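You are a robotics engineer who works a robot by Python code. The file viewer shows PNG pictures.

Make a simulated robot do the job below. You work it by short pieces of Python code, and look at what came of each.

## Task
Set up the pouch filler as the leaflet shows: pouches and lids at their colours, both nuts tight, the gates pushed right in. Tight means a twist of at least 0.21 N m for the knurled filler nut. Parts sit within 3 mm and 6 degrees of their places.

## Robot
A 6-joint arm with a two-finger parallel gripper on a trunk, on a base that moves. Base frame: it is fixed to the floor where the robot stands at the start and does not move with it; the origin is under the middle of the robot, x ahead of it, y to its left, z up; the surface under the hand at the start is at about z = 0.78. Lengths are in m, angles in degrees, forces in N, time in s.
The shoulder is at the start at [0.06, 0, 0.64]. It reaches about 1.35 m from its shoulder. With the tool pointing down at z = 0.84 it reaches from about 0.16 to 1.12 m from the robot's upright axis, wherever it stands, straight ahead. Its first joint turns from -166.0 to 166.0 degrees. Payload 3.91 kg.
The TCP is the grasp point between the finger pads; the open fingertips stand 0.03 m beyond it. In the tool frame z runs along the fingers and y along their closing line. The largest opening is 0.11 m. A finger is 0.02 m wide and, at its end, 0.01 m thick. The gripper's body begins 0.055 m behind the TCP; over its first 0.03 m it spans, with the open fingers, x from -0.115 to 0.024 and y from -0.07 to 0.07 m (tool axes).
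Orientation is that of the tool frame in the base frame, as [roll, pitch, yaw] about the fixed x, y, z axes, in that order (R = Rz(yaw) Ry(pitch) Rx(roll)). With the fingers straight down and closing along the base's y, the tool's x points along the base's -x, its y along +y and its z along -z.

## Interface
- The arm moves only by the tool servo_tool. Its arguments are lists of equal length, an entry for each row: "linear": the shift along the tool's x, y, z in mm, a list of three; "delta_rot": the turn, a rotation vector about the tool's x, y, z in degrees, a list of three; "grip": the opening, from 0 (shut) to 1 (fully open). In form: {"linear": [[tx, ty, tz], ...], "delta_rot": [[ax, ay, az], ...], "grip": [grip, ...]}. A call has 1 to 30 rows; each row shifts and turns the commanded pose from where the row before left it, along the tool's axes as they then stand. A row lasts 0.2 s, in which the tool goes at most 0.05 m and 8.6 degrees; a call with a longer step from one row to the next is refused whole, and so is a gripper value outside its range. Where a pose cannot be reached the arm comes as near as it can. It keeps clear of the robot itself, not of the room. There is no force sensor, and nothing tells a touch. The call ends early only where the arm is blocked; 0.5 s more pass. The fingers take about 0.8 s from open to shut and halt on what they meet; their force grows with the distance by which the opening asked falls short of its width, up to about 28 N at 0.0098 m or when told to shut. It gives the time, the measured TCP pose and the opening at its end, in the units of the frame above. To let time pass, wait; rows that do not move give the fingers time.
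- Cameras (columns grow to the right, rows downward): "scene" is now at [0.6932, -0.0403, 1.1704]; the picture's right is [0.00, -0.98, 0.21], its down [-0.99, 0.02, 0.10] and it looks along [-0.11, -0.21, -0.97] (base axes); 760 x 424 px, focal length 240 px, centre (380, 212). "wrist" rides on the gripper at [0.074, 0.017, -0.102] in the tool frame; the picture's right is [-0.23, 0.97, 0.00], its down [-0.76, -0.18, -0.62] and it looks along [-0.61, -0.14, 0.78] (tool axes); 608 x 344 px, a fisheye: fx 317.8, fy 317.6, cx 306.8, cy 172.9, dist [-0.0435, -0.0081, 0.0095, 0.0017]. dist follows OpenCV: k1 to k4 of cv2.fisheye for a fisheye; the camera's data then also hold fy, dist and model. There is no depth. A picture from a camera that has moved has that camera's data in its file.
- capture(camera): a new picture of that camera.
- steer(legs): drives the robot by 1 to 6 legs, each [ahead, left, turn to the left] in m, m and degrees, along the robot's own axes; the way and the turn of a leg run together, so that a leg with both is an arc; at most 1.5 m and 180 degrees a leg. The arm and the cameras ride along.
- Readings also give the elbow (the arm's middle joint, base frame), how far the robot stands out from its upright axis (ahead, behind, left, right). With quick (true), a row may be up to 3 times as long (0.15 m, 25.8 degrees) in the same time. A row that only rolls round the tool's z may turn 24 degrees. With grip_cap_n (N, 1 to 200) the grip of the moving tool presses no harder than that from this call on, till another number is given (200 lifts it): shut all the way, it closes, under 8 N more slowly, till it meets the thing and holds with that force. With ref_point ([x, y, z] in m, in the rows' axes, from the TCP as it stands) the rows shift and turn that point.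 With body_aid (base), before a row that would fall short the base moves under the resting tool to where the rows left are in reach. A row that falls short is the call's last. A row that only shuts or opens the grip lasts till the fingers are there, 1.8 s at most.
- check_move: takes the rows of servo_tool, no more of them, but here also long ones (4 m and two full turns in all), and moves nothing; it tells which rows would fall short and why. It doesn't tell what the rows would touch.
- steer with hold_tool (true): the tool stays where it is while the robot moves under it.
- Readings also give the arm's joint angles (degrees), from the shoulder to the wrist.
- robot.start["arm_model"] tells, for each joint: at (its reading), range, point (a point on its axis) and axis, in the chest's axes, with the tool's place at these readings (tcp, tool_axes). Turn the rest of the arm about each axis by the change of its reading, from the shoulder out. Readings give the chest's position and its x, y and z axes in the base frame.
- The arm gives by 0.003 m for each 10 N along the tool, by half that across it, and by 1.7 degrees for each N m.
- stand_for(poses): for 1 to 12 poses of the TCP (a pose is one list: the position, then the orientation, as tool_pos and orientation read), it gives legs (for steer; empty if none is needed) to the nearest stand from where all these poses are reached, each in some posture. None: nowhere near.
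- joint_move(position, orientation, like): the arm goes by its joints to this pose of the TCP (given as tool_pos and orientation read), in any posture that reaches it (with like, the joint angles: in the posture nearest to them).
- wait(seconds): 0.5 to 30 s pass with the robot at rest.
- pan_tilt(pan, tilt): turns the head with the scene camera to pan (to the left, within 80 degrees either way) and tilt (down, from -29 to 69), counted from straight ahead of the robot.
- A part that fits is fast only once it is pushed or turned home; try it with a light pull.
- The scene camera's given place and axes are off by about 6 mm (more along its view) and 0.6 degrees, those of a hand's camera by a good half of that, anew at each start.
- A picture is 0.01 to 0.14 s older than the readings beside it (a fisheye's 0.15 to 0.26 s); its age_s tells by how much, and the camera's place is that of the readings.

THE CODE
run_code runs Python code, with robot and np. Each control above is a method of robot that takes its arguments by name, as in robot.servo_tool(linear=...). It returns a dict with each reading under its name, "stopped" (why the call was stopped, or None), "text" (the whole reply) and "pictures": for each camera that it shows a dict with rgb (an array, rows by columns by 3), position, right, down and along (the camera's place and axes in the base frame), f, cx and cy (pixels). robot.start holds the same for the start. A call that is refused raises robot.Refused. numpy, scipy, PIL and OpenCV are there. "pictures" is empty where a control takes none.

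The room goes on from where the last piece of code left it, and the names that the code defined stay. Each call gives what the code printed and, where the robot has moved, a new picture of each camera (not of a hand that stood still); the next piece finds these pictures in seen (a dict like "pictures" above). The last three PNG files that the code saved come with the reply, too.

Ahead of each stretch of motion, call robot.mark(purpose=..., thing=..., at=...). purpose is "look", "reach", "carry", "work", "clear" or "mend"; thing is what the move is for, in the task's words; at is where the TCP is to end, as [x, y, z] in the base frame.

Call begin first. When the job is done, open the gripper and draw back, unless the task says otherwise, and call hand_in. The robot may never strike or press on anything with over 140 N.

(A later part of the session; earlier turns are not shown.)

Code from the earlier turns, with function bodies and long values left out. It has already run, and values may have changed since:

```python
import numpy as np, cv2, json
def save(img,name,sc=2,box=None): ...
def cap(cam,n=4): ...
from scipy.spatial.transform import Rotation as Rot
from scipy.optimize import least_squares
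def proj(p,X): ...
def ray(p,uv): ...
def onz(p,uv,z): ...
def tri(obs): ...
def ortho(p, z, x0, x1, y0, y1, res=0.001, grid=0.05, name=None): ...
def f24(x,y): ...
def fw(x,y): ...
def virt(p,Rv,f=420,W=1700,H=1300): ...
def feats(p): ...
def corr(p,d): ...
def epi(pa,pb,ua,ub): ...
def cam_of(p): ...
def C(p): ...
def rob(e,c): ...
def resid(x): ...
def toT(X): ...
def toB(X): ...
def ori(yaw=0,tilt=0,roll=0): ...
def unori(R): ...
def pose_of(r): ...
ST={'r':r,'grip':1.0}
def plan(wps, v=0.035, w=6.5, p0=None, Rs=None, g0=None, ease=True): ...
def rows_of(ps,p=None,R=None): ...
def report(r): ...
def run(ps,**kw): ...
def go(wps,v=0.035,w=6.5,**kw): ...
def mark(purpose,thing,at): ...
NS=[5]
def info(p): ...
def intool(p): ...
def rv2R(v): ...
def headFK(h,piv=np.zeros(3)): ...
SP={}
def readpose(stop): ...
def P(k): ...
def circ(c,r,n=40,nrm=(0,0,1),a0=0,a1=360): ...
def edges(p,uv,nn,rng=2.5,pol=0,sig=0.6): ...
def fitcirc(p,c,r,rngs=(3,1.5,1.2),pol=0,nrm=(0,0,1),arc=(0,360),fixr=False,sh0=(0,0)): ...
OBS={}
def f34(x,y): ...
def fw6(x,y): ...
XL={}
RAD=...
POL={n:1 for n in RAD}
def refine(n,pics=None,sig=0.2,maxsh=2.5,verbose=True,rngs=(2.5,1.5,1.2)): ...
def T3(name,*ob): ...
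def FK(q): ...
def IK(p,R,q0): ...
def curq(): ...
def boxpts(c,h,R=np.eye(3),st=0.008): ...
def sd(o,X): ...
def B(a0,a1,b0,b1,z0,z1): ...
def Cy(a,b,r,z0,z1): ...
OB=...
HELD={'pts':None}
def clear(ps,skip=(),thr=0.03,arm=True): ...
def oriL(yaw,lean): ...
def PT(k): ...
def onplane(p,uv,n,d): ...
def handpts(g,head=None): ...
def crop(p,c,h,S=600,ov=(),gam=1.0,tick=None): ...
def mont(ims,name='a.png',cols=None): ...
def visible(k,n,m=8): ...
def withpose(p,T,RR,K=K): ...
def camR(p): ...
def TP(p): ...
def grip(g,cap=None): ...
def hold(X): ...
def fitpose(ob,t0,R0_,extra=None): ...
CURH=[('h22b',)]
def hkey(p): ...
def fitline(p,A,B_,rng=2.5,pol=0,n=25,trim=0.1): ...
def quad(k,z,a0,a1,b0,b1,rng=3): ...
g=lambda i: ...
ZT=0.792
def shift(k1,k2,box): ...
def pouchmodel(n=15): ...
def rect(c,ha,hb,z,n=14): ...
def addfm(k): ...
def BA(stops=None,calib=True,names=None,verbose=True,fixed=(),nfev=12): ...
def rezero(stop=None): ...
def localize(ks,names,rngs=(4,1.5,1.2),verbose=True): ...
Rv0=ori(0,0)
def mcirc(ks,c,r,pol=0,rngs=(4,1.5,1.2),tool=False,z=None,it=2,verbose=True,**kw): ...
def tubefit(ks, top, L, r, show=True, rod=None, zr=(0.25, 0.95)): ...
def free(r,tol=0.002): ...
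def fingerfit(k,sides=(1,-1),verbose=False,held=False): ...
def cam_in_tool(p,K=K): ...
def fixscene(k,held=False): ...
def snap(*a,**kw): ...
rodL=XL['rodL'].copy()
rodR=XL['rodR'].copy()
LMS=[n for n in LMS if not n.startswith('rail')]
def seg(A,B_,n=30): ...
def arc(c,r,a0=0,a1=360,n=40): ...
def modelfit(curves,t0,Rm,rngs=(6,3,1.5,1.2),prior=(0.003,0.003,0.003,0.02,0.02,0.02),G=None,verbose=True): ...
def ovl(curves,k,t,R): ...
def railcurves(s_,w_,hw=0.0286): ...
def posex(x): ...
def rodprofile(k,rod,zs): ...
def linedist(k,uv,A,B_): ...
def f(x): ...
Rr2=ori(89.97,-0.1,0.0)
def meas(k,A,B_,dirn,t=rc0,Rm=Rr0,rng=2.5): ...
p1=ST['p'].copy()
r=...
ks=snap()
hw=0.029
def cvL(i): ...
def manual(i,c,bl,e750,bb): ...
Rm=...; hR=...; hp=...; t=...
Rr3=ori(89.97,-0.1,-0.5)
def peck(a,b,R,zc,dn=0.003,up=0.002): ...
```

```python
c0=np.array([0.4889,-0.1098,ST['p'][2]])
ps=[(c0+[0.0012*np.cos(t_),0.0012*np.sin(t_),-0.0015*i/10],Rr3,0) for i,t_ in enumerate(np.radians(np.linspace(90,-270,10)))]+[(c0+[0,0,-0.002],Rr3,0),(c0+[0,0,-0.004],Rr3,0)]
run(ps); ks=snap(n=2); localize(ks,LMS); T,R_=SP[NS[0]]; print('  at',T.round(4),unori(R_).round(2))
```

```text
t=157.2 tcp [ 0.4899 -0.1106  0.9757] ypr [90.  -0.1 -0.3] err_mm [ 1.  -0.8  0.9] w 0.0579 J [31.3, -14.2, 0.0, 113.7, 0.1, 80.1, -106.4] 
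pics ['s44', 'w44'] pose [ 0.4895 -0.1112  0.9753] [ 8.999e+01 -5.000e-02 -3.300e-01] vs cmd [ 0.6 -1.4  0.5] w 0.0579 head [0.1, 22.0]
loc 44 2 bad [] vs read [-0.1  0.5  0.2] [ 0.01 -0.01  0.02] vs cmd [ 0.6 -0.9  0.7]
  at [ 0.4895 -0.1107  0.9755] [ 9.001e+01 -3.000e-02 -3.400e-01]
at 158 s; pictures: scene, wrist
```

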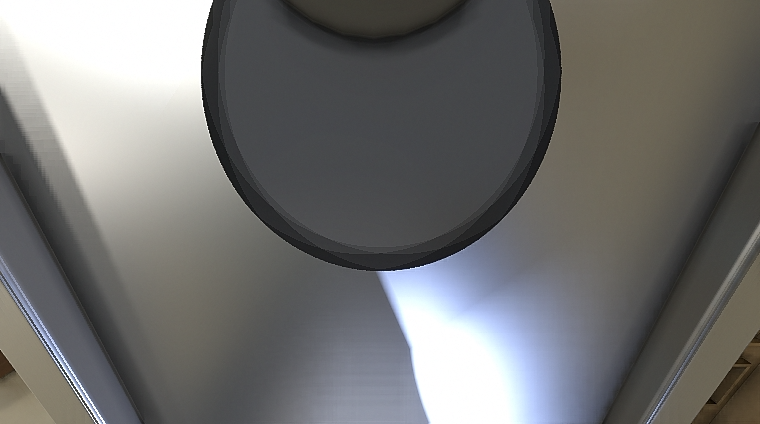

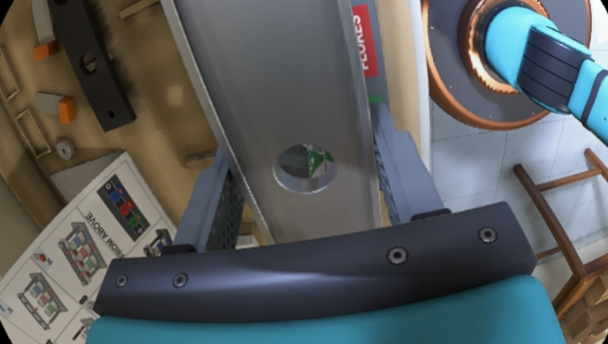

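```python
mark('carry','silver rail',[0.4889,-0.1102,0.958])
p1=ST['p'].copy()
r=run(plan([(p1+[0,0.0003,-0.008],Rr3,0,0.003)],ease=False))
if free(r,0.0025): r=run(plan([(p1+[0,0.0003,-0.0175],Rr3,0,0.003)],ease=False))
ks=snap(n=2); localize(ks,LMS); T,R_=SP[NS[0]]; print('  at',T.round(4),unori(R_).round(2)); print(shift('w44',ks[1],(270,135,345,200)))
```

```text
t=158.7 tcp [ 0.4898 -0.1104  0.9662] ypr [90.  -0.2 -0.7] err_mm [ 0.9 -0.9 -0.6] w 0.0579 J [31.2, -14.3, 0.0, 114.7, 0.1, 78.9, -106.3] 
t=159.7 tcp [ 0.4898 -0.1098  0.9582] ypr [90.   0.3 -0.6] err_mm [ 0.9 -0.3  0.9] w 0.058 J [31.4, -14.1, 0.0, 115.4, 0.5, 78.2, -106.6] 
pics ['s45', 'w45'] pose [ 0.4895 -0.1103  0.9581] [89.96  0.31 -0.63] vs cmd [ 0.6 -0.8  0.8] w 0.0578 head [0.1, 22.0]
loc 45 2 bad [] vs read [0.1 0.2 0.3] [ 0.01 -0.02  0.01] vs cmd [ 0.7 -0.5  1.1]
  at [ 0.4896 -0.11    0.9584] [89.97  0.32 -0.65]
(array([-0.02,  0.22], dtype=float32), 0.813)
at 160 s; pictures: scene, wrist
```

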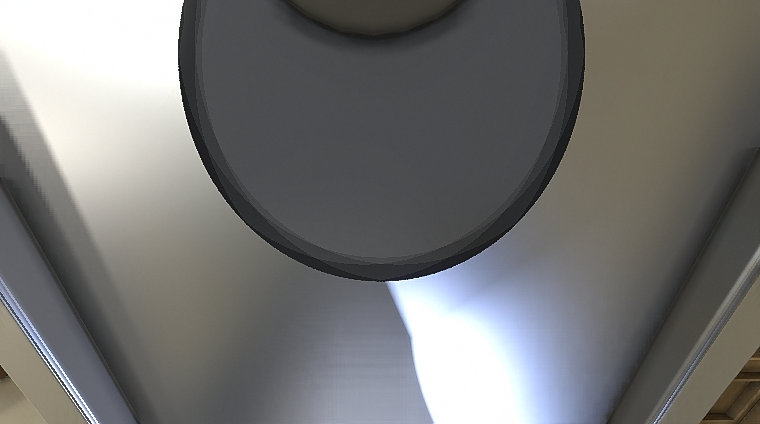

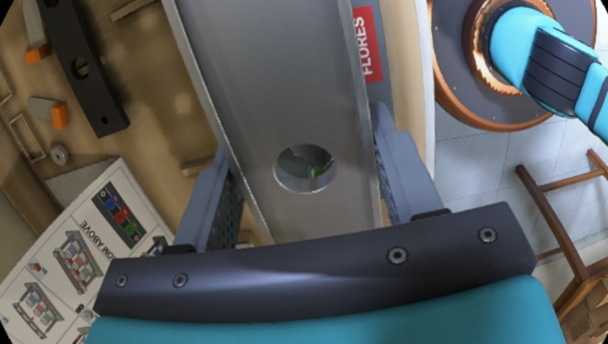

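```python
HELD['pts']=None; OB['rail']=B(0.4595,0.518,-0.281,0.061,0.947,0.961); OB['bossL']=Cy(rodL[0],rodL[1],0.011,0.95,0.974); OB['bossR']=Cy(rodR[0],rodR[1],0.011,0.95,0.974)
p0=ST['p'].copy(); mark('clear','silver rail',p0+[0,0,0.06]); grip(0.64)
go([(p0+[0,0,0.055],None,0.64)],v=0.025)
mark('reach','spout',[0.6287,0.1134,0.858])
ps=plan([(p0+[0.003,0.01,0.095],ori(70,0),0.64),([0.515,-0.06,1.10],Rv0,0.64)],w=8); clear(ps); run(ps)
ks=snap(); localize(ks,LMS)
cL=mcirc(ks,rodL,0.003,rngs=(3,1.5,1.2)); cR_=mcirc(ks[:1],rodR,0.003,rngs=(3,1.5,1.2),z=0.9997)
H3=[mcirc(ks,[0.489,-0.1102+d,0.9575],0.0123,pol=0) for d in (0.088,0,-0.088)]
```

```text
t=161.5 tcp [ 0.4898 -0.1109  0.9572] ypr [90.  -0.1 -0.6] err_mm [ 0.9 -1.4 -0.1] w 0.07 J [31.1, -14.1, 0.0, 115.5, 0.0, 77.9, -106.2] 
t=162.7 tcp [ 0.4914 -0.11    1.0114] ypr [90.  -0.1 -0.6] err_mm [ 2.5 -0.5 -0.9] w 0.07 J [31.1, -14.4, 0.0, 110.1, 0.0, 83.6, -106.2] 
rows 13 endq [ 24. -12.  99.   0.  93.  -9.] fing-rail 29@0
t=165.7 tcp [ 0.5181 -0.0598  1.0984] ypr [-0.2  0.3 -0.2] err_mm [ 3.1  0.2 -1.6] w 0.07 J [24.3, -12.4, 0.0, 99.3, -0.1, 92.7, -9.2] 
pics ['s46', 'w46'] pose [ 0.5167 -0.0599  1.0985] [-0.25  0.3  -0.16] vs cmd [ 1.7  0.1 -1.5] w 0.07 head [0.1, 22.0]
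loc 46 9 bad [] vs read [-0.1 -0.1  0.2] [-0.02 -0.    0.01] vs cmd [ 1.6  0.  -1.3]
[0.489  0.0414 1.0003] [[0.7, 0.0], [0.5, 0.2]] [('s46', np.float64(3.02), 0.09), ('w46', np.float64(3.44), 0.23)]
[ 0.488  -0.2627  0.9997] [[0.0, 0.0]] [('s46', np.float64(2.98), 0.1)]
[ 0.4895 -0.022   0.9581] [[0.3, 0.0], [0.3, 0.0]] [('s46', np.float64(12.7), 0.11), ('w46', np.float64(12.2), 0.17)]
[ 0.4896 -0.1098  0.9581] [[0.3, 0.0], [0.2, -0.1]] [('s46', np.float64(12.58), 0.16), ('w46', np.float64(12.47), 0.1)]
[ 0.4897 -0.1974  0.9582] [[0.2, 0.0], [0.1, -0.1]] [('s46', np.float64(12.62), 0.18), ('w46', np.float64(12.59), 0.11)]
at 166 s; pictures: scene, wrist
```

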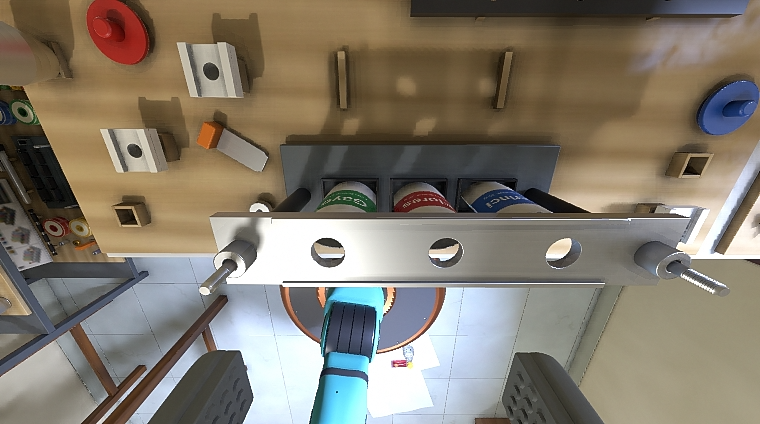

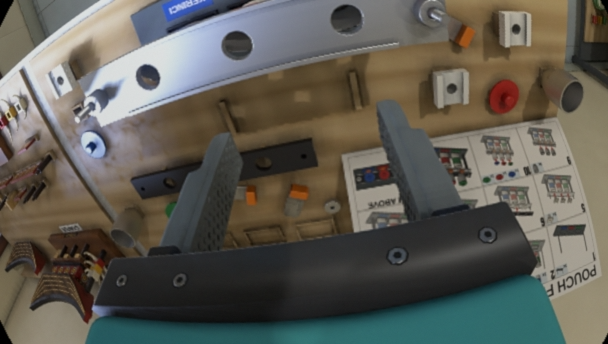

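```python
ST['p']=ST['p']+[0.0009,-0.0003,-0.0003]
for n,c in zip(('fh1','fh2','fh3'),H3): XL[n]=c; RAD[n]=0.0125; POL[n]=0; OBS[n]={}; refine(n,['s46','w46'],verbose=False,rngs=(1.5,1.2))
refine('rodL',['s46']); refine('rodR',['s46'])
print(mcirc(ks[:1],[0.4893,0.0419,0.9741],0.011,z=0.9741,rngs=(3,1.5,1.2)),mcirc(ks[:1],[0.4893,-0.2619,0.9741],0.011,z=0.9741,rngs=(3,1.5,1.2)))
mont([crop('s46',(228,268),32,450),crop('s46',(682,270),50,450),crop('s25',(172,112),64,450),crop('s37',(562,122),48,450),crop('s27',(492,75),58,450),crop('s29',(75,125),80,450),crop('s15',(40,165),50,450),crop('s32',(550,217),40,450)],'a.png',4)
```

```text
rodL s46 -0.4,-0.2 r3.0 e0.10
rodR s46 0.9,0.0 r3.0 e0.11
[0.4894 0.0421 0.9741] [[0.0, 0.0]] [('s46', np.float64(10.49), 0.3)]
[ 0.4892 -0.261   0.9741] [[0.0, 0.0]] [('s46', np.float64(10.82), 0.28)]
[0.48941123 0.0421171  0.9741    ] [ 0.48918787 -0.26104158  0.9741    ]
at 166 s; pictures: a.png
```

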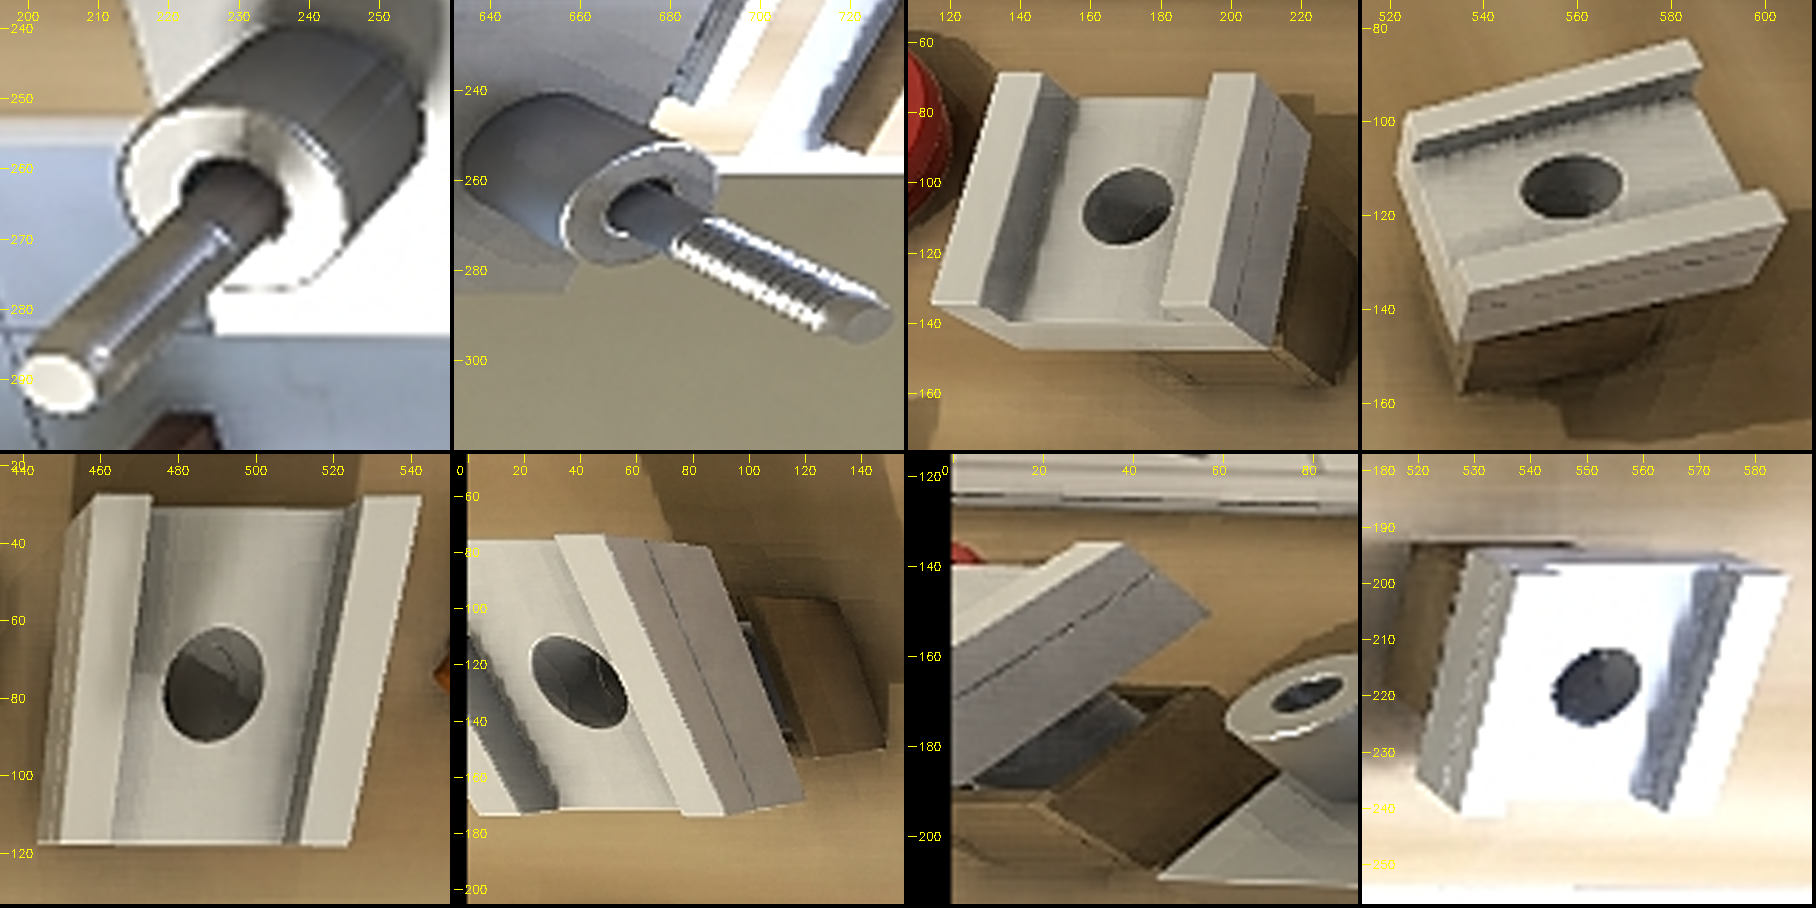

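```python
c1=T3('B left-back',('s27',(459,27.5)),('s37',(583,82.5))); c2=T3('B right-back',('s27',(542.5,28)),('s37',(604,121)),('s29',(49,74)))
c3=T3('B left-front',('s27',(448.5,118)),('s37',(524,98))); c4=T3('B right-front',('s27',(524,118.5)),('s37',(536.5,137)),('s29',(91.5,174)))
T3('B bottom rf',('s37',(536,147)),('s29',(120,168.5))); T3('B bottom rb',('s37',(597,135)),('s29',(86,78)))
z=np.mean([c1[2],c2[2],c4[2]])
print('inner',onz(P('s27'),np.array([[473.5,27.5],[528,28],[463,118],[511,118.5]]),z).round(4).tolist())
print('A',onz(P('s25'),np.array([[134,68.5],[207,68.5],[115,134.5],[193.5,135]]),z).round(4).tolist())
print('C',onz(P('s32'),np.array([[537,198],[586,198.5],[527.5,240.5],[572,241]]),z).round(4).tolist())
print(XL['spoutA'],XL['spoutB'],XL['spoutC'])
T3('holder top',('s29',(131,97)),('s37',(580,139)))
```

```text
B left-back [0.5726 0.2452 0.8377] 0.1
B right-back [0.5725 0.1977 0.8376] 1.7
B left-front [0.5251 0.2457 0.8378] 1.0
B right-front [0.5247 0.1974 0.8376] 0.7
B bottom rf [0.5257 0.1955 0.8248] 1.0
B bottom rb [0.573  0.1973 0.8218] 0.1
inner [[0.5726, 0.2369, 0.8377], [0.5725, 0.2058, 0.8377], [0.5246, 0.2365, 0.8377], [0.5244, 0.2057, 0.8377]]
A [[0.6527, 0.1374, 0.8377], [0.653, 0.09, 0.8377], [0.6049, 0.137, 0.8377], [0.6049, 0.0897, 0.8377]]
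C [[0.4805, -0.4176, 0.8377], [0.4802, -0.4664, 0.8377], [0.4329, -0.419, 0.8377], [0.4325, -0.4665, 0.8377]]
[0.62865065 0.11337684 0.83202483] [0.54874091 0.22155255 0.8319161 ] [ 0.4564178  -0.44205437  0.83218135]
holder top [0.5682 0.2069 0.7978] 13.3
at 166 s; pictures: none, as the robot has not moved
```

```python
OB['spoutA']=B(0.6047,0.6527,0.0895,0.1375,ZT,0.838); OB['spoutB']=B(0.5247,0.5727,0.1975,0.2455,ZT,0.838); OB['spoutC']=B(0.4325,0.4805,-0.4662,-0.418,ZT,0.838)
FL=['fh1','fh2','fh3','rodL','rodR']
def above(n,zt,g,via,R=None,dz=0.04):
    R=Rv0 if R is None else R; tg=np.array([XL[n][0],XL[n][1],zt]); ps=plan([(np.array(v),R,g) for v in via]+[(tg+[0,0,dz+0.035],R,g),(tg+[0,0,dz],R,g,0.02)]); clear(ps+plan([(tg,R,g)],p0=ps[-1][0],Rs=R,g0=g)); return tg,ps
tg,ps=above('spoutA',0.8545,0.55,[[0.60,0.06,1.07]])
mark('reach','spout',tg); run(ps); ks=snap(); localize(ks,LMS); c=mcirc(ks,XL['spoutA'],0.008,pol=1)
```

```text
rows 15 endq [  5.   1. 112.   0.  67.  10.] fing-spoutA 6@14
t=169.1 tcp [0.6303 0.1145 0.8933] ypr [-0.2 -0.   0. ] err_mm [ 1.7  1.2 -1.2] w 0.0601 J [5.1, -0.2, 0.0, 108.9, 0.0, 71.1, 10.0] 
pics ['s47', 'w47'] pose [0.6306 0.1149 0.894 ] [-0.28  0.03 -0.02] vs cmd [ 1.9  1.6 -0.5] w 0.0601 head [0.1, 22.0]
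loc 47 5 bad [] vs read [-0.3 -0.7 -0.4] [-0.03 -0.01  0.05] vs cmd [ 1.6  0.9 -0.9]
[0.6287 0.1134 0.8322] [[0.1, 0.0], [0.1, -0.0]] [('s47', np.float64(8.13), 0.1), ('w47', np.float64(7.97), 0.07)]
at 170 s; pictures: scene, wrist
```

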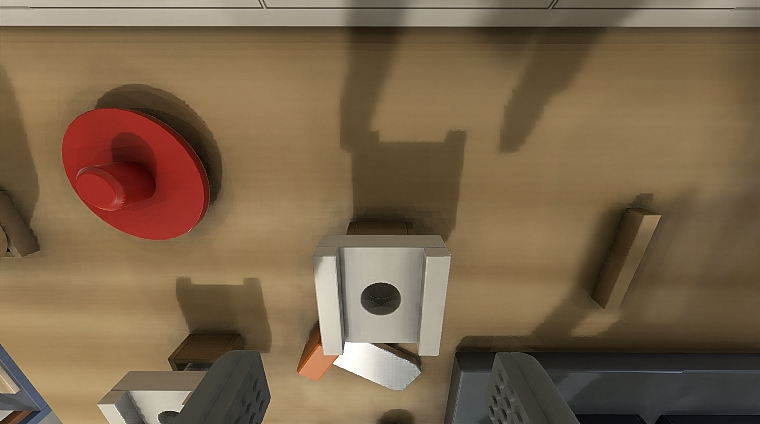

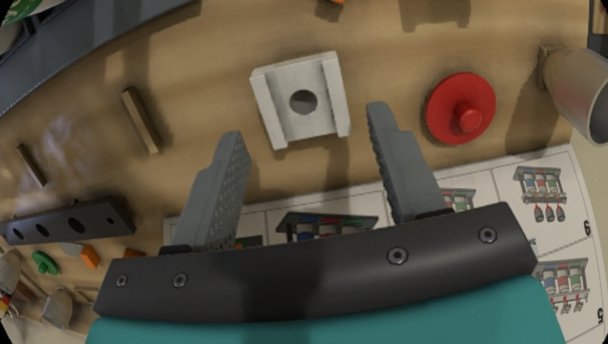

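```python
ST['p']=ST['p']+[0.0008,0.0002,-0.0004]; ST['R']=Rot.from_euler('z',-0.2,degrees=True).as_matrix()@ST['R']
def err(): return SP[NS[0]][0]-ST['p']
def spoutcurves(s_,w_):
    h=0.024
    return [(w_,arc([0,0,0],0.008)),(w_,seg([-h,-0.022,0.0057],[-h,-0.017,0.0057],8)),(w_,seg([-h,0.022,0.0057],[-h,0.017,0.0057],8)),(w_,seg([-h,-0.022,-0.01],[-h,0.022,-0.01])),(w_,seg([h,-0.013,0],[h,0.013,0],14)),
            (s_,seg([h,-0.021,-0.01],[h,0.021,-0.01])),(s_,arc([0,0,0],0.008))]
def spout_pick(n,tg,hole,via):
    e=err(); run(plan([(tg-e+[0,0,0.012],Rv0,0.53,0.015),(tg-e,Rv0,0.53,0.008)])); r=grip(0,22)
    assert 0.045<r['grip_width']<0.05
    OB.pop(n); LMS.remove(n)
    HELD['pts']=np.vstack([boxpts([0,0,0.0245],[0.024,0.024,0.008]),boxpts([0,0,0.0475],[0.008,0.008,0.015])])
    end=np.array([hole[0],hole[1],hole[2]+0.0325]); mark('carry','spout',end)
    ps=plan([(tg-e+[0,0,0.04],Rv0,0,0.014)]+[(np.array(v),Rv0,0) for v in via]+[(end+[0,0,0.05],Rv0,0,0.02),(end+[0,0,0.034],Rv0,0,0.008)],v=0.03); clear(ps); run(ps)
    ks=snap(); localize(ks,LMS+FL); T,R=SP[NS[0]]
    cv=spoutcurves(*ks); t,Rm=modelfit(cv,T+R@[0,0,0.0225],Rot.from_euler('z',unori(R)[0],degrees=True).as_matrix(),rngs=(4,2,1.2),prior=(0.002,0.001,0.002,0.005,0.01,0.005))
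    bot=t+Rm@[0,0,-0.04]; print('hole-tube bottom',((hole-bot)*1000).round(1),'hole-flange',((hole-t)*1000).round(1),np.degrees(Rot.from_matrix(Rm).as_rotvec()).round(2))
    mont([crop(ks[0],(380,330),(130,94),700,[ovl(cv,ks[0],t,Rm),arc(hole,0.0125)[0]]),crop(ks[1],(303,120),(100,72),700,[ovl(cv,ks[1],t,Rm),arc(hole,0.0125)[0]])],'a.png')
    return t,Rm
t,Rm=spout_pick('spoutA',tg,XL['fh1'],[[0.615,0.07,0.98],[0.56,-0.01,1.045]])
```

```text
t=171.0 tcp [0.6287 0.1123 0.856 ] ypr [ 0.2  0.3 -0.1] err_mm [ 0.8 -0.4  1. ] w 0.0585 J [5.2, 0.5, 0.0, 112.3, -0.1, 66.7, 9.5] 
t=171.8 tcp [0.6286 0.1123 0.8556] ypr [ 0.2  0.2 -0.2] err_mm [ 0.7 -0.4  0.6] w 0.048 J [5.2, 0.6, 0.0, 112.3, -0.1, 66.8, 9.6] 
rows 19 endq [ 20. -16. 110.   0.  86.  -5.] held-rail 1@18; held-table 6@0
t=176.0 tcp [ 0.4897 -0.0236  1.0249] ypr [ 0.2  0.2 -0.1] err_mm [ 0.2 -1.6  0.3] w 0.0474 J [20.1, -16.0, 0.0, 109.9, 0.0, 85.7, -5.4] 
pics ['s48', 'w48'] pose [ 0.4895 -0.0233  1.0249] [ 0.15  0.19 -0.09] vs cmd [ 0.  -1.3  0.3] w 0.0474 head [0.1, 22.0]
loc 48 10 bad [('w48', 'rodR', [-0.3, -0.9])] vs read [-0.2 -0.1 -0.5] [ 0.03 -0.    0.  ] vs cmd [-0.2 -1.5 -0.2]
fit dx [ 0.58  0.08 -0.05] [0.12 0.23 0.05] [('w48', 40, -0.0, 0.09), ('w48', 8, -0.1, 0.15), ('w48', 5, 0.4, 0.41), ('w48', 26, 0.9, 0.9), ('w48', 14, -0.4, 0.43), ('s48', 30, 0.1, 0.23), ('s48', 31, -0.1, 0.29)]
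hole-tube bottom [-0.3  1.3 -3.8] hole-flange [ -0.5   1.4 -43.8] [0.12 0.23 0.21]
at 176 s; pictures: scene, wrist, a.png
```

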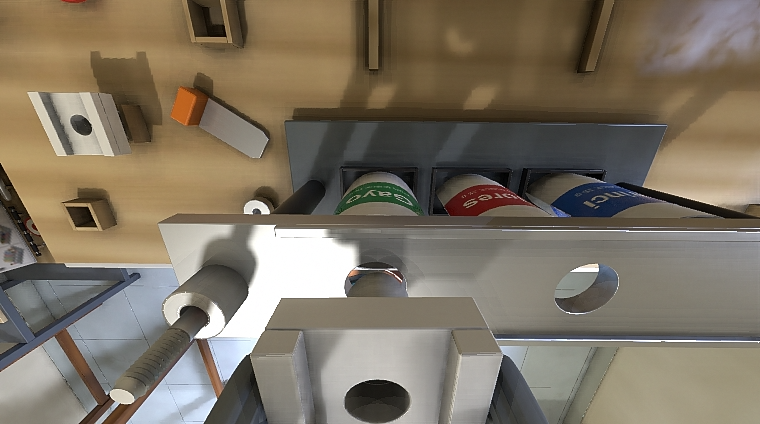

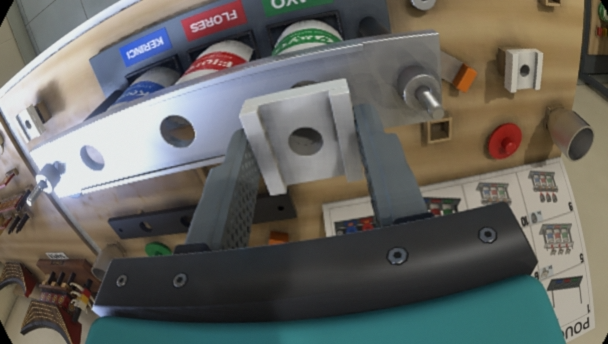

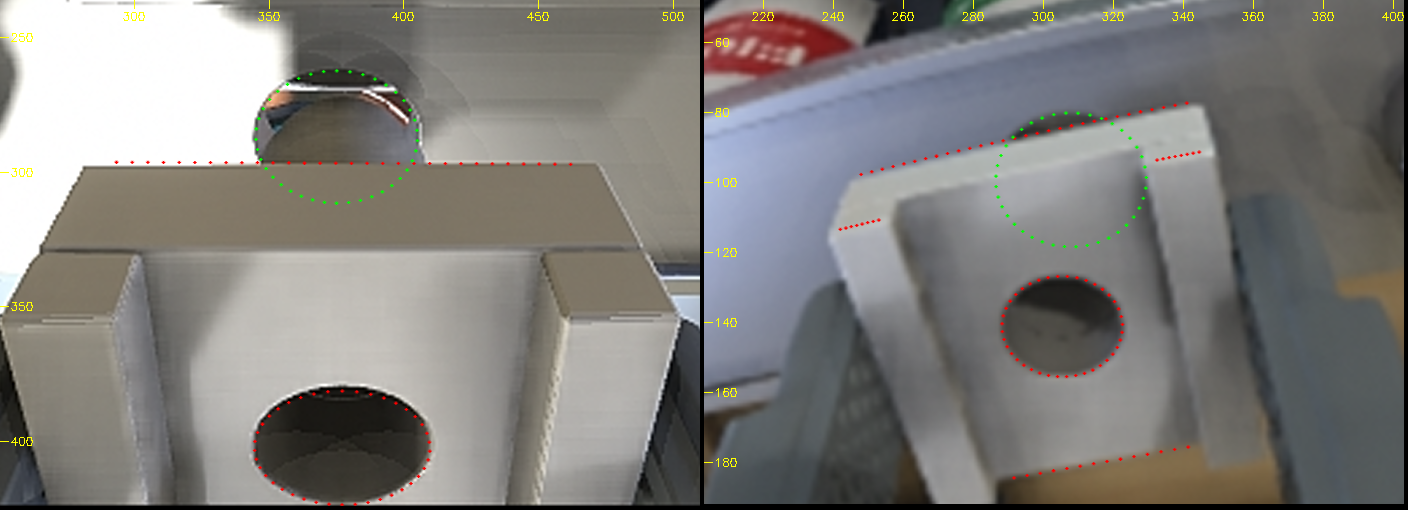

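```python
def spout_set(t,Rm,hole,yawt=0.03):
    p0=ST['p'].copy(); d=hole-(t+Rm@[0,0,-0.025]); d[2]=0; drop=t[2]-0.010-hole[2]
    Rn=Rot.from_euler('z',yawt-np.degrees(Rot.from_matrix(Rm).as_rotvec()[2]),degrees=True).as_matrix()@ST['R']
    r=run(plan([(p0+d+[0,0,-0.0015],Rn,0,0.002),(p0+d+[0,0,-0.009],Rn,0,0.003)],ease=False))
    if not free(r,0.0027): return False
    r=run(plan([(p0+d+[0,0,-drop+0.006],Rn,0,0.007),(p0+d+[0,0,-drop-0.0003],Rn,0,0.0025)],ease=False))
    ks=snap(n=1); localize(ks,LMS+[f for f in FL if np.linalg.norm(XL[f]-hole)>0.01]); print('flange bottom above rail mm',round((SP[NS[0]][0][2]-SP[NS[0]-1][0][2]+drop)*1000,1),shift('w%d'%(NS[0]-1),ks[1],(280,120,330,165)))
    return True
print(spout_set(t,Rm,XL['fh1']))
```

```text
t=177.8 tcp [ 0.4891 -0.0201  1.0145] ypr [ 0.2  0.1 -0.2] err_mm [-0.   0.5 -1.1] w 0.0474 J [19.7, -16.0, 0.0, 111.0, -0.2, 84.7, -4.9] 
t=179.2 tcp [ 0.4893 -0.0215  0.9933] ypr [ 0.2  0.5 -0.4] err_mm [ 0.2 -0.9  2.8] w 0.0474 J [19.7, -16.0, 0.0, 113.2, -0.3, 82.2, -4.9] 
pics ['s49', 'w49'] pose [ 0.4895 -0.0209  0.991 ] [ 0.08  0.14 -0.21] vs cmd [ 0.3 -0.3  0.5] w 0.0474 head [0.1, 22.0]
loc 49 9 bad [('w49', 'rodL', [0.3, -1.4])] vs read [-0.1 -0.2  0.1] [-0.09  0.03  0.05] vs cmd [ 0.2 -0.5  0.6]
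flange bottom above rail mm 0.5 (array([-0.02,  0.01], dtype=float32), 0.999)
True
at 180 s; pictures: scene, wrist
```

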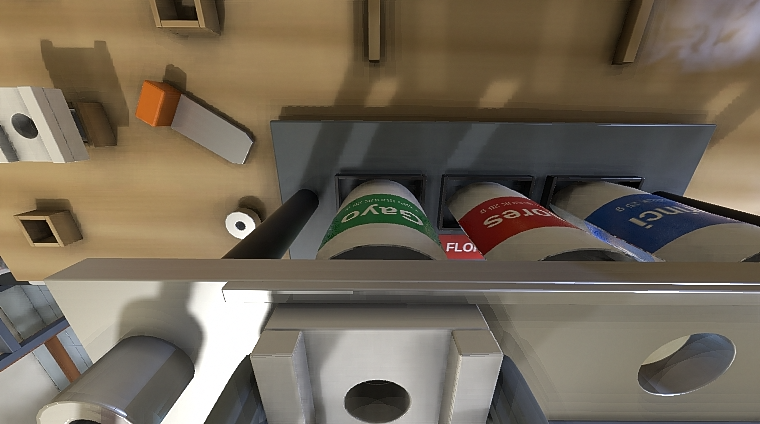

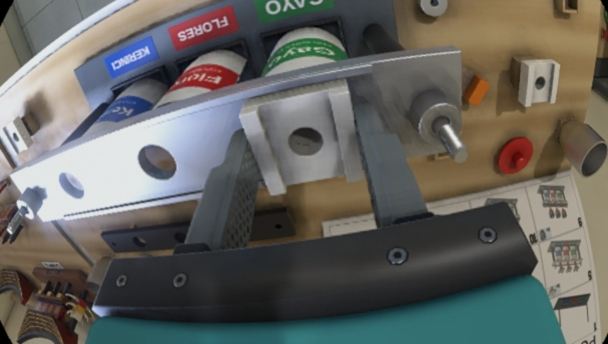

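```python
def spout_release(hole,name):
    HELD['pts']=None; OB[name]=B(hole[0]-0.024,hole[0]+0.024,hole[1]-0.024,hole[1]+0.024,0.958,0.974)
    p0=ST['p'].copy(); mark('clear','spout',p0+[0,0,0.03]); grip(0.52); go([(p0+[0,0,0.03],None,0.52)],v=0.02)
FL=['fh2','fh3']
spout_release(XL['fh1'],'sp1')
tg,ps=above('spoutB',0.8545,0.55,[[0.51,0.0,1.065],[0.535,0.12,1.05]])
mark('reach','spout',tg); run(ps); ks=snap(); localize(ks,LMS); c=mcirc(ks,XL['spoutB'],0.008,pol=1)
assert np.linalg.norm(c-XL['spoutB'])<0.001
t,Rm=spout_pick('spoutB',tg,XL['fh2'],[[0.565,0.17,0.98],[0.575,0.06,1.05],[0.54,-0.09,1.05]])
```

```text
t=180.6 tcp [ 0.4903 -0.0209  0.9886] ypr [ 0.1  0.1 -0.2] err_mm [ 1.1 -0.3 -1.9] w 0.0573 J [19.7, -15.9, 0.0, 113.5, -0.2, 82.1, -4.9] 
t=181.4 tcp [ 0.4891 -0.0208  1.0197] ypr [ 0.1  0.1 -0.2] err_mm [-0.  -0.2 -0.8] w 0.0573 J [19.7, -16.0, 0.0, 110.6, -0.2, 85.2, -4.9] 
rows 17 endq [ -8.  -3. 117.   0.  67.  23.] fing-spoutB 6@16; fing-rodL 14@1; fing-sp1 25@0; fing-bossL 27@0
t=184.9 tcp [0.5472 0.2224 0.8921] ypr [ 0.2  0.3 -0.1] err_mm [-1.5  0.8 -2.4] w 0.0608 J [-8.0, -4.8, 0.0, 113.9, -0.2, 70.5, 22.8] 
pics ['s50', 'w50'] pose [0.5483 0.2224 0.892 ] [ 0.16  0.32 -0.06] vs cmd [-0.5  0.9 -2.5] w 0.0608 head [0.1, 22.0]
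loc 50 5 bad [] vs read [ 0.2 -0.3 -0.2] [-0.04  0.    0.01] vs cmd [-0.3  0.6 -2.7]
[0.5487 0.2215 0.832 ] [[0.1, 0.0], [0.1, -0.0]] [('s50', np.float64(8.15), 0.08), ('w50', np.float64(7.97), 0.08)]
t=186.7 tcp [0.5492 0.2205 0.8552] ypr [ 0.2  0.3 -0.1] err_mm [ 0.1 -0.5 -2. ] w 0.0587 J [-7.9, -3.8, 0.0, 116.9, -0.2, 66.6, 22.7] 
t=187.6 tcp [0.5488 0.2205 0.8549] ypr [ 0.2  0.2 -0.1] err_mm [-0.2 -0.4 -2.3] w 0.0474 J [-7.9, -3.8, 0.0, 116.9, -0.2, 66.6, 22.7] 
rows 25 endq [ 31. -14. 109.   0.  85. -16.] held-rail 1@24; held-table 8@0; held-sp1 30@17
t=193.1 tcp [ 0.4897 -0.1098  1.0233] ypr [ 0.2  0.1 -0.1] err_mm [ 0.1  0.  -1.3] w 0.0474 J [31.1, -14.3, 0.0, 108.8, -0.1, 85.3, -16.4] 
pics ['s51', 'w51'] pose [ 0.4898 -0.109   1.024 ] [ 0.13  0.14 -0.09] vs cmd [ 0.2  0.8 -0.6] w 0.0474 head [0.1, 22.0]
loc 51 5 bad [] vs read [ 0.4 -0.2 -0.3] [-0.02  0.04 -0.  ] vs cmd [ 0.6  0.5 -0.9]
fit dx [ 0.19  0.04 -0.67] [-0.09  0.02  0.3 ] [('w51', 40, -0.0, 0.16), ('w51', 8, 0.3, 0.27), ('w51', 5, 0.2, 0.24), ('w51', 30, 0.9, 0.85), ('w51', 14, -0.4, 0.41), ('s51', 30, -0.1, 0.14), ('s51', 31, -0.1, 0.42)]
hole-tube bottom [-0.8 -0.5 -2.5] hole-flange [ -0.8  -0.5 -42.5] [-0.09  0.02  0.42]
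at 194 s; pictures: scene, wrist, a.png
```

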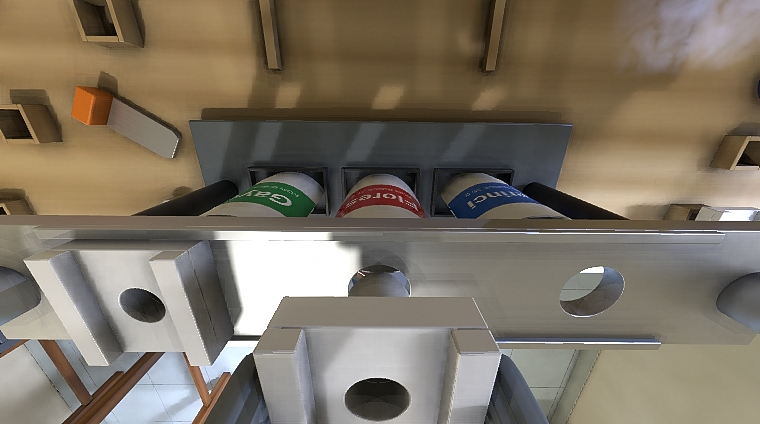

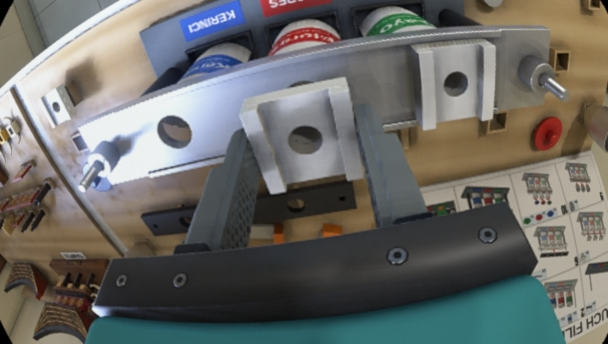

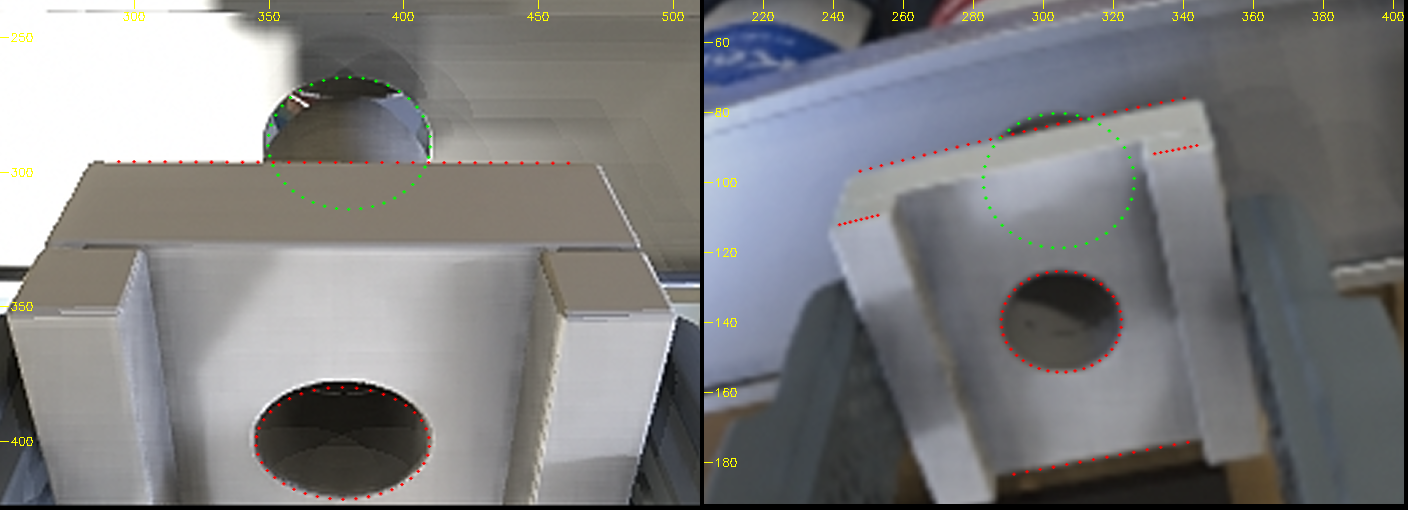

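```python
ok=spout_set(t,Rm,XL['fh2']); print(ok)
```

```text
t=194.8 tcp [ 0.4908 -0.1105  1.0138] ypr [-0.4  0.1 -0.1] err_mm [ 2.  -0.2 -1.8] w 0.0474 J [31.2, -14.3, 0.0, 109.7, -0.1, 84.4, -15.9] 
t=196.2 tcp [ 0.489  -0.1106  0.9899] ypr [-0.4  0.1 -0.1] err_mm [ 0.2 -0.3 -2. ] w 0.0474 J [31.3, -14.3, 0.0, 112.1, 0.0, 82.0, -16.0] 
pics ['s52', 'w52'] pose [ 0.489  -0.1104  0.991 ] [-0.33  0.18 -0.09] vs cmd [ 0.2 -0.2 -0.8] w 0.0474 head [0.1, 22.0]
loc 52 5 bad [] vs read [-0.   0.3  0.7] [-0.02  0.01 -0.02] vs cmd [ 0.2  0.1 -0.1]
flange bottom above rail mm 0.4 (array([-0.03, -0.04], dtype=float32), 0.999)
True
at 197 s; pictures: scene, wrist
```

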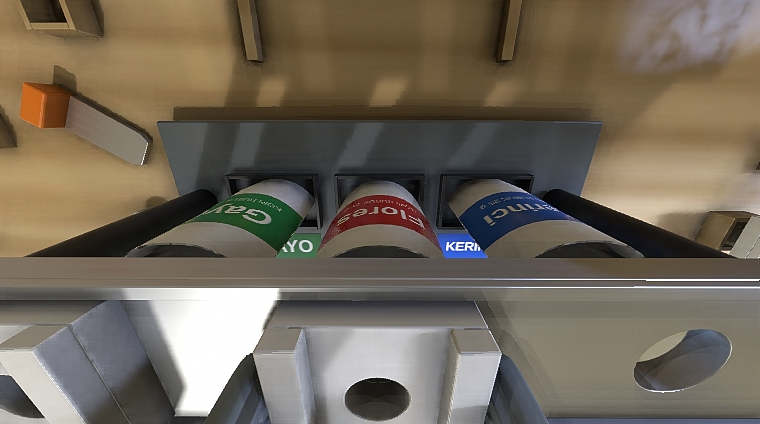

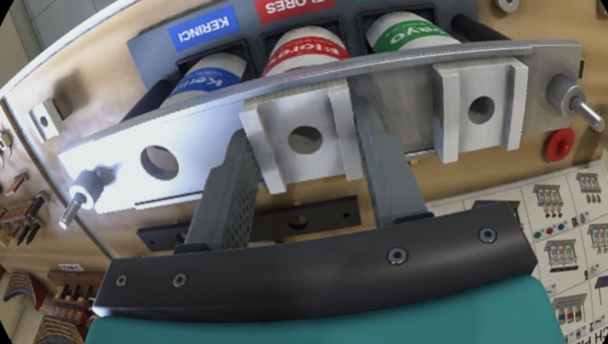

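```python
FL=['fh3']
spout_release(XL['fh2'],'sp2')
tg,ps=above('spoutC',0.8545,0.55,[[0.485,-0.16,1.06],[0.47,-0.35,1.05]])
mark('reach','spout',tg); run(ps); ks=snap(); localize(ks,LMS); c=mcirc(ks,XL['spoutC'],0.008,pol=1)
assert np.linalg.norm(c-XL['spoutC'])<0.001
t,Rm=spout_pick('spoutC',tg,XL['fh3'],[[0.465,-0.41,0.99],[0.475,-0.35,1.08],[0.487,-0.225,1.08]])
```

```text
t=197.2 tcp [ 0.4893 -0.1108  0.9903] ypr [-0.4  0.1 -0.1] err_mm [ 0.5 -0.5 -1.6] w 0.0573 J [31.3, -14.3, 0.0, 112.2, 0.0, 81.9, -16.1] 
t=198.1 tcp [ 0.4869 -0.1123  1.0199] ypr [-0.4  0.1 -0.1] err_mm [-1.9 -2.  -2. ] w 0.0573 J [31.4, -14.5, 0.0, 109.2, 0.0, 85.0, -16.1] 
rows 19 endq [ 64.   4. 109.   0.  67. -49.] fing-spoutC 6@18; fing-sp2 22@0; fing-rodR 23@7
t=202.0 tcp [ 0.457  -0.4435  0.8932] ypr [-0.   0.2  0. ] err_mm [ 0.6 -1.4 -1.3] w 0.0607 J [64.0, 2.5, 0.0, 106.0, 0.2, 71.2, -49.2] 
pics ['s53', 'w53'] pose [ 0.4576 -0.4431  0.8933] [ 0.02  0.25 -0.  ] vs cmd [ 1.2 -1.1 -1.2] w 0.0607 head [0.1, 22.0]
loc 53 3 bad [] vs read [0.4 0.  0.1] [-0.03  0.02  0.04] vs cmd [ 1.5 -1.1 -1.2]
[ 0.4564 -0.4421  0.8321] [[0.2, 0.0], [0.2, -0.0]] [('s53', np.float64(8.07), 0.12), ('w53', np.float64(7.97), 0.09)]
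t=204.0 tcp [ 0.458  -0.442   0.8552] ypr [-0.   0.1  0.1] err_mm [ 3.1 -1.  -0.5] w 0.0587 J [63.9, 3.4, 0.0, 109.1, 0.2, 67.3, -49.2] 
t=204.8 tcp [ 0.4578 -0.4422  0.8552] ypr [0.1 0.4 0.1] err_mm [ 2.9 -1.2 -0.5] w 0.0477 J [64.0, 3.3, 0.0, 109.2, 0.5, 67.2, -49.4] 
rows 23 endq [ 41. -11. 106.   0.  85. -26.] held-rail 1@22; held-table 7@0; held-rodR 18@15
t=209.7 tcp [ 0.4903 -0.198   1.0229] ypr [ 0.1  0.4 -0. ] err_mm [ 0.6 -0.5 -1.8] w 0.0477 J [41.4, -11.4, 0.0, 106.2, 0.2, 84.7, -26.6] 
pics ['s54', 'w54'] pose [ 0.4897 -0.1974  1.0232] [ 0.09  0.36 -0.01] vs cmd [ 0.   0.  -1.5] w 0.0477 head [0.1, 22.0]
loc 54 0 bad [] vs read [0. 0. 0.] [0. 0. 0.] vs cmd [ 0.   0.  -1.5]
fit dx [-0.78 -0.06  0.05] [-0.09  0.2   0.09] [('w54', 40, 0.1, 0.23), ('w54', 8, 0.1, 0.13), ('w54', 7, 0.1, 0.11), ('w54', 30, 0.5, 0.55), ('w54', 14, -0.3, 0.29), ('s54', 20, -0.1, 0.14), ('s54', 27, 0.3, 0.34)]
hole-tube bottom [ 0.8  0.1 -2.5] hole-flange [  0.6   0.  -42.5] [-0.09  0.2   0.17]
at 210 s; pictures: scene, wrist, a.png
```

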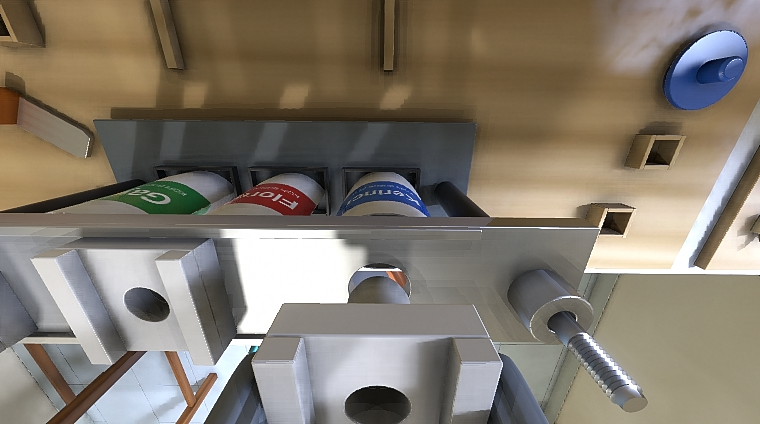

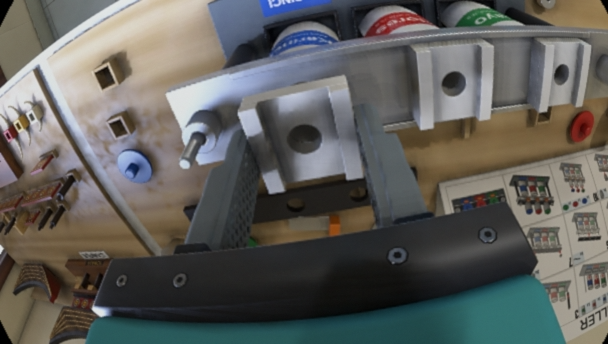

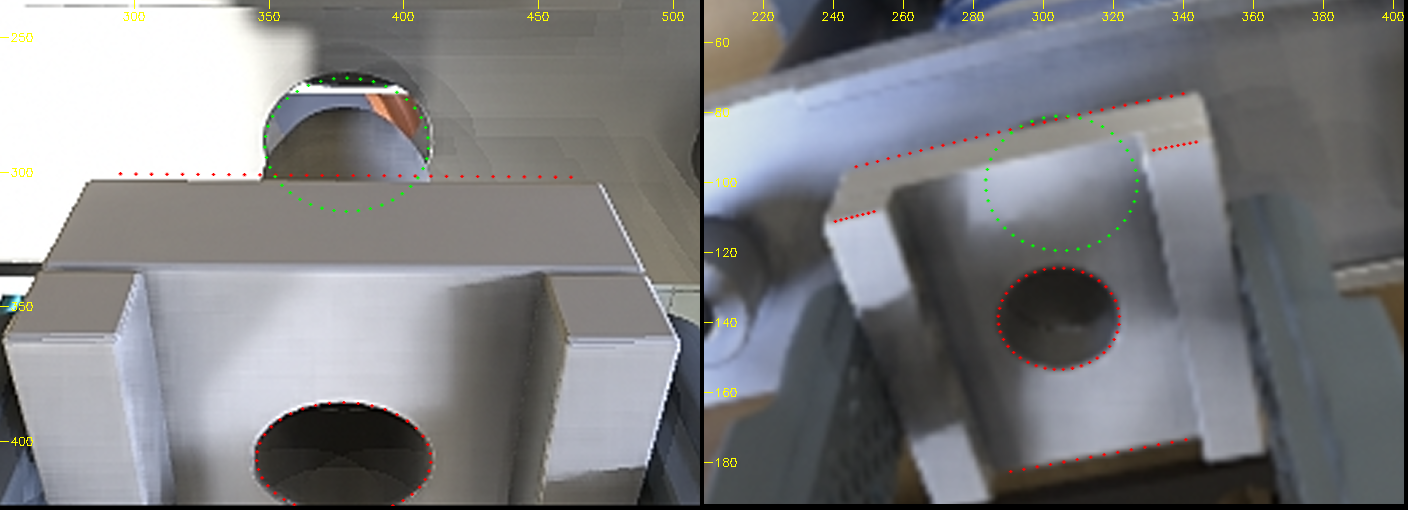

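```python
ok=spout_set(t,Rm,XL['fh3']+[0.0009,0,0]); print(ok)
```

```text
t=211.5 tcp [ 0.49   -0.1982  1.0141] ypr [0.1 0.2 0. ] err_mm [-1.3 -0.8 -1.6] w 0.0477 J [41.3, -11.1, 0.0, 107.0, 0.2, 83.8, -26.6] 
t=212.9 tcp [ 0.4901 -0.1978  0.9907] ypr [ 0.1  0.3 -0.1] err_mm [-1.1 -0.4 -1.2] w 0.0477 J [41.3, -11.1, 0.0, 109.4, 0.2, 81.4, -26.6] 
pics ['s55', 'w55'] pose [ 0.4904 -0.1978  0.9908] [ 0.07  0.31 -0.03] vs cmd [-0.9 -0.4 -1.1] w 0.0477 head [0.1, 22.0]
loc 55 0 bad [] vs read [0. 0. 0.] [0. 0. 0.] vs cmd [-0.9 -0.4 -1.1]
flange bottom above rail mm 0.1 (array([-0.03, -0.05], dtype=float32), 0.999)
True
at 213 s; pictures: scene, wrist
```

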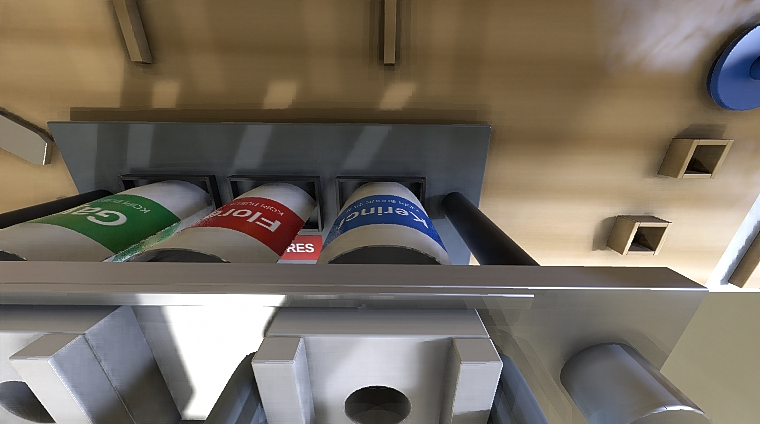

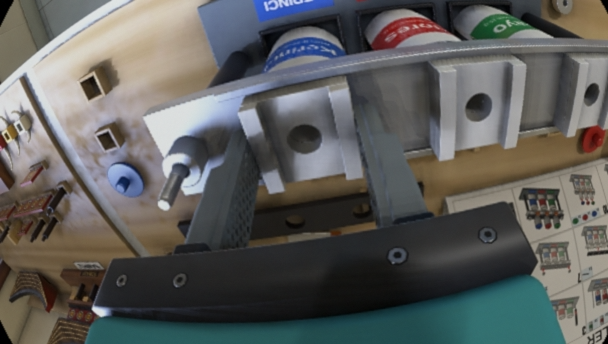

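```python
ST['p']=ST['p']+[0,-0.0002,-0.0007]
spout_release(XL['fh3'],'sp3'); FL=[]
pc=(XL['plateL']+XL['plateR'])/2
mark('reach','black plate',[pc[0],pc[1],0.825])
ps=plan([([0.495,-0.195,1.07],Rv0,0.55),([0.55,-0.20,1.09],ori(15,0),0.58)]); clear(ps); run(ps)
ks=snap(); localize(ks,LMS)
for n,d in (('sp1',0.088),('sp2',0),('sp3',-0.088)):
    XL[n]=mcirc(ks,[0.4896,-0.1098+d,0.968],0.008,pol=1,z=0.968); RAD[n]=0.008; POL[n]=1; OBS[n]={}
for k in ['s54','w54','w55','s56','w56','w52','w51','s48']:
    for n in ('rodL','rodR'):
        if visible(k,n):
            f=fitcirc(P(k),XL[n],0.003,rngs=(3,1.5,1.2))
            if f: print(k,n,f['sh'].round(1),round(f['r']*1000,1),round(f['rms'],2),end=' | ')
mont([crop('s54',XL['rodR'],24,360,[arc(XL['rodR'],0.003)[0]]),crop('w54',XL['rodR'],16,360,[arc(XL['rodR'],0.003)[0]]),crop('s56',XL['rodR'],16,360,[arc(XL['rodR'],0.003)[0]]),crop('s56',XL['rodL'],16,360,[arc(XL['rodL'],0.003)[0]]),crop('s48',XL['rodL'],24,360,[arc(XL['rodL'],0.003)[0]])],'a.png')
```

```text
t=214.0 tcp [ 0.4904 -0.1975  0.9904] ypr [0.1 0.2 0. ] err_mm [-0.9  0.1 -0.8] w 0.0574 J [41.2, -11.1, 0.0, 109.4, 0.2, 81.4, -26.5] 
t=214.9 tcp [ 0.4904 -0.1986  1.0211] ypr [ 0.1  0.3 -0.1] err_mm [-0.8 -1.  -0.1] w 0.0574 J [41.3, -11.1, 0.0, 106.3, 0.2, 84.4, -26.5] 
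rows 5 endq [ 39.  -5.  94.   0.  91. -39.] fing-rodR 22@0; fing-sp3 26@0; fing-bossR 29@0
t=216.3 tcp [ 0.5507 -0.1984  1.0884] ypr [15.2 -0.1  0. ] err_mm [ 0.7  1.6 -1.6] w 0.0636 J [38.5, -5.6, 0.0, 93.9, 0.0, 91.5, -38.9] 
pics ['s56', 'w56'] pose [ 0.5505 -0.1989  1.0894] [15.2   0.05  0.03] vs cmd [ 0.5  1.1 -0.6] w 0.0636 head [0.1, 22.0]
loc 56 7 bad [] vs read [-0.  -0.   0.3] [-0.01 -0.    0.01] vs cmd [ 0.5  1.1 -0.3]
[ 0.4896 -0.021   0.968 ] [[-0.3, 0.2], [0.3, -0.2]] [('s56', np.float64(8.1), 0.11), ('w56', np.float64(7.85), 0.05)]
[ 0.489  -0.1104  0.968 ] [[-0.3, 0.1], [0.3, -0.1]] [('s56', np.float64(8.12), 0.09), ('w56', np.float64(7.94), 0.06)]
[ 0.4894 -0.1978  0.968 ] [[0.0, 0.0]] [('s56', np.float64(8.06), 0.08)]
s54 rodR [ 1.3 -2.9] 3.0 0.11 | w54 rodR [1.5 1.8] 3.0 0.11 | w55 rodR [0.7 0.5] 3.0 0.15 | s56 rodR [0.6 0.7] 3.0 0.09 | w56 rodL [-0.   0.6] 2.8 0.04 | w52 rodR [0.7 1.5] 3.1 0.14 | w51 rodL [-1.1  0.5] 3.8 0.44 | w51 rodR [0.6 1.7] 3.1 0.14 | s48 rodL [-0.1  0.1] 3.0 0.1 |
at 217 s; pictures: scene, wrist, a.png
```

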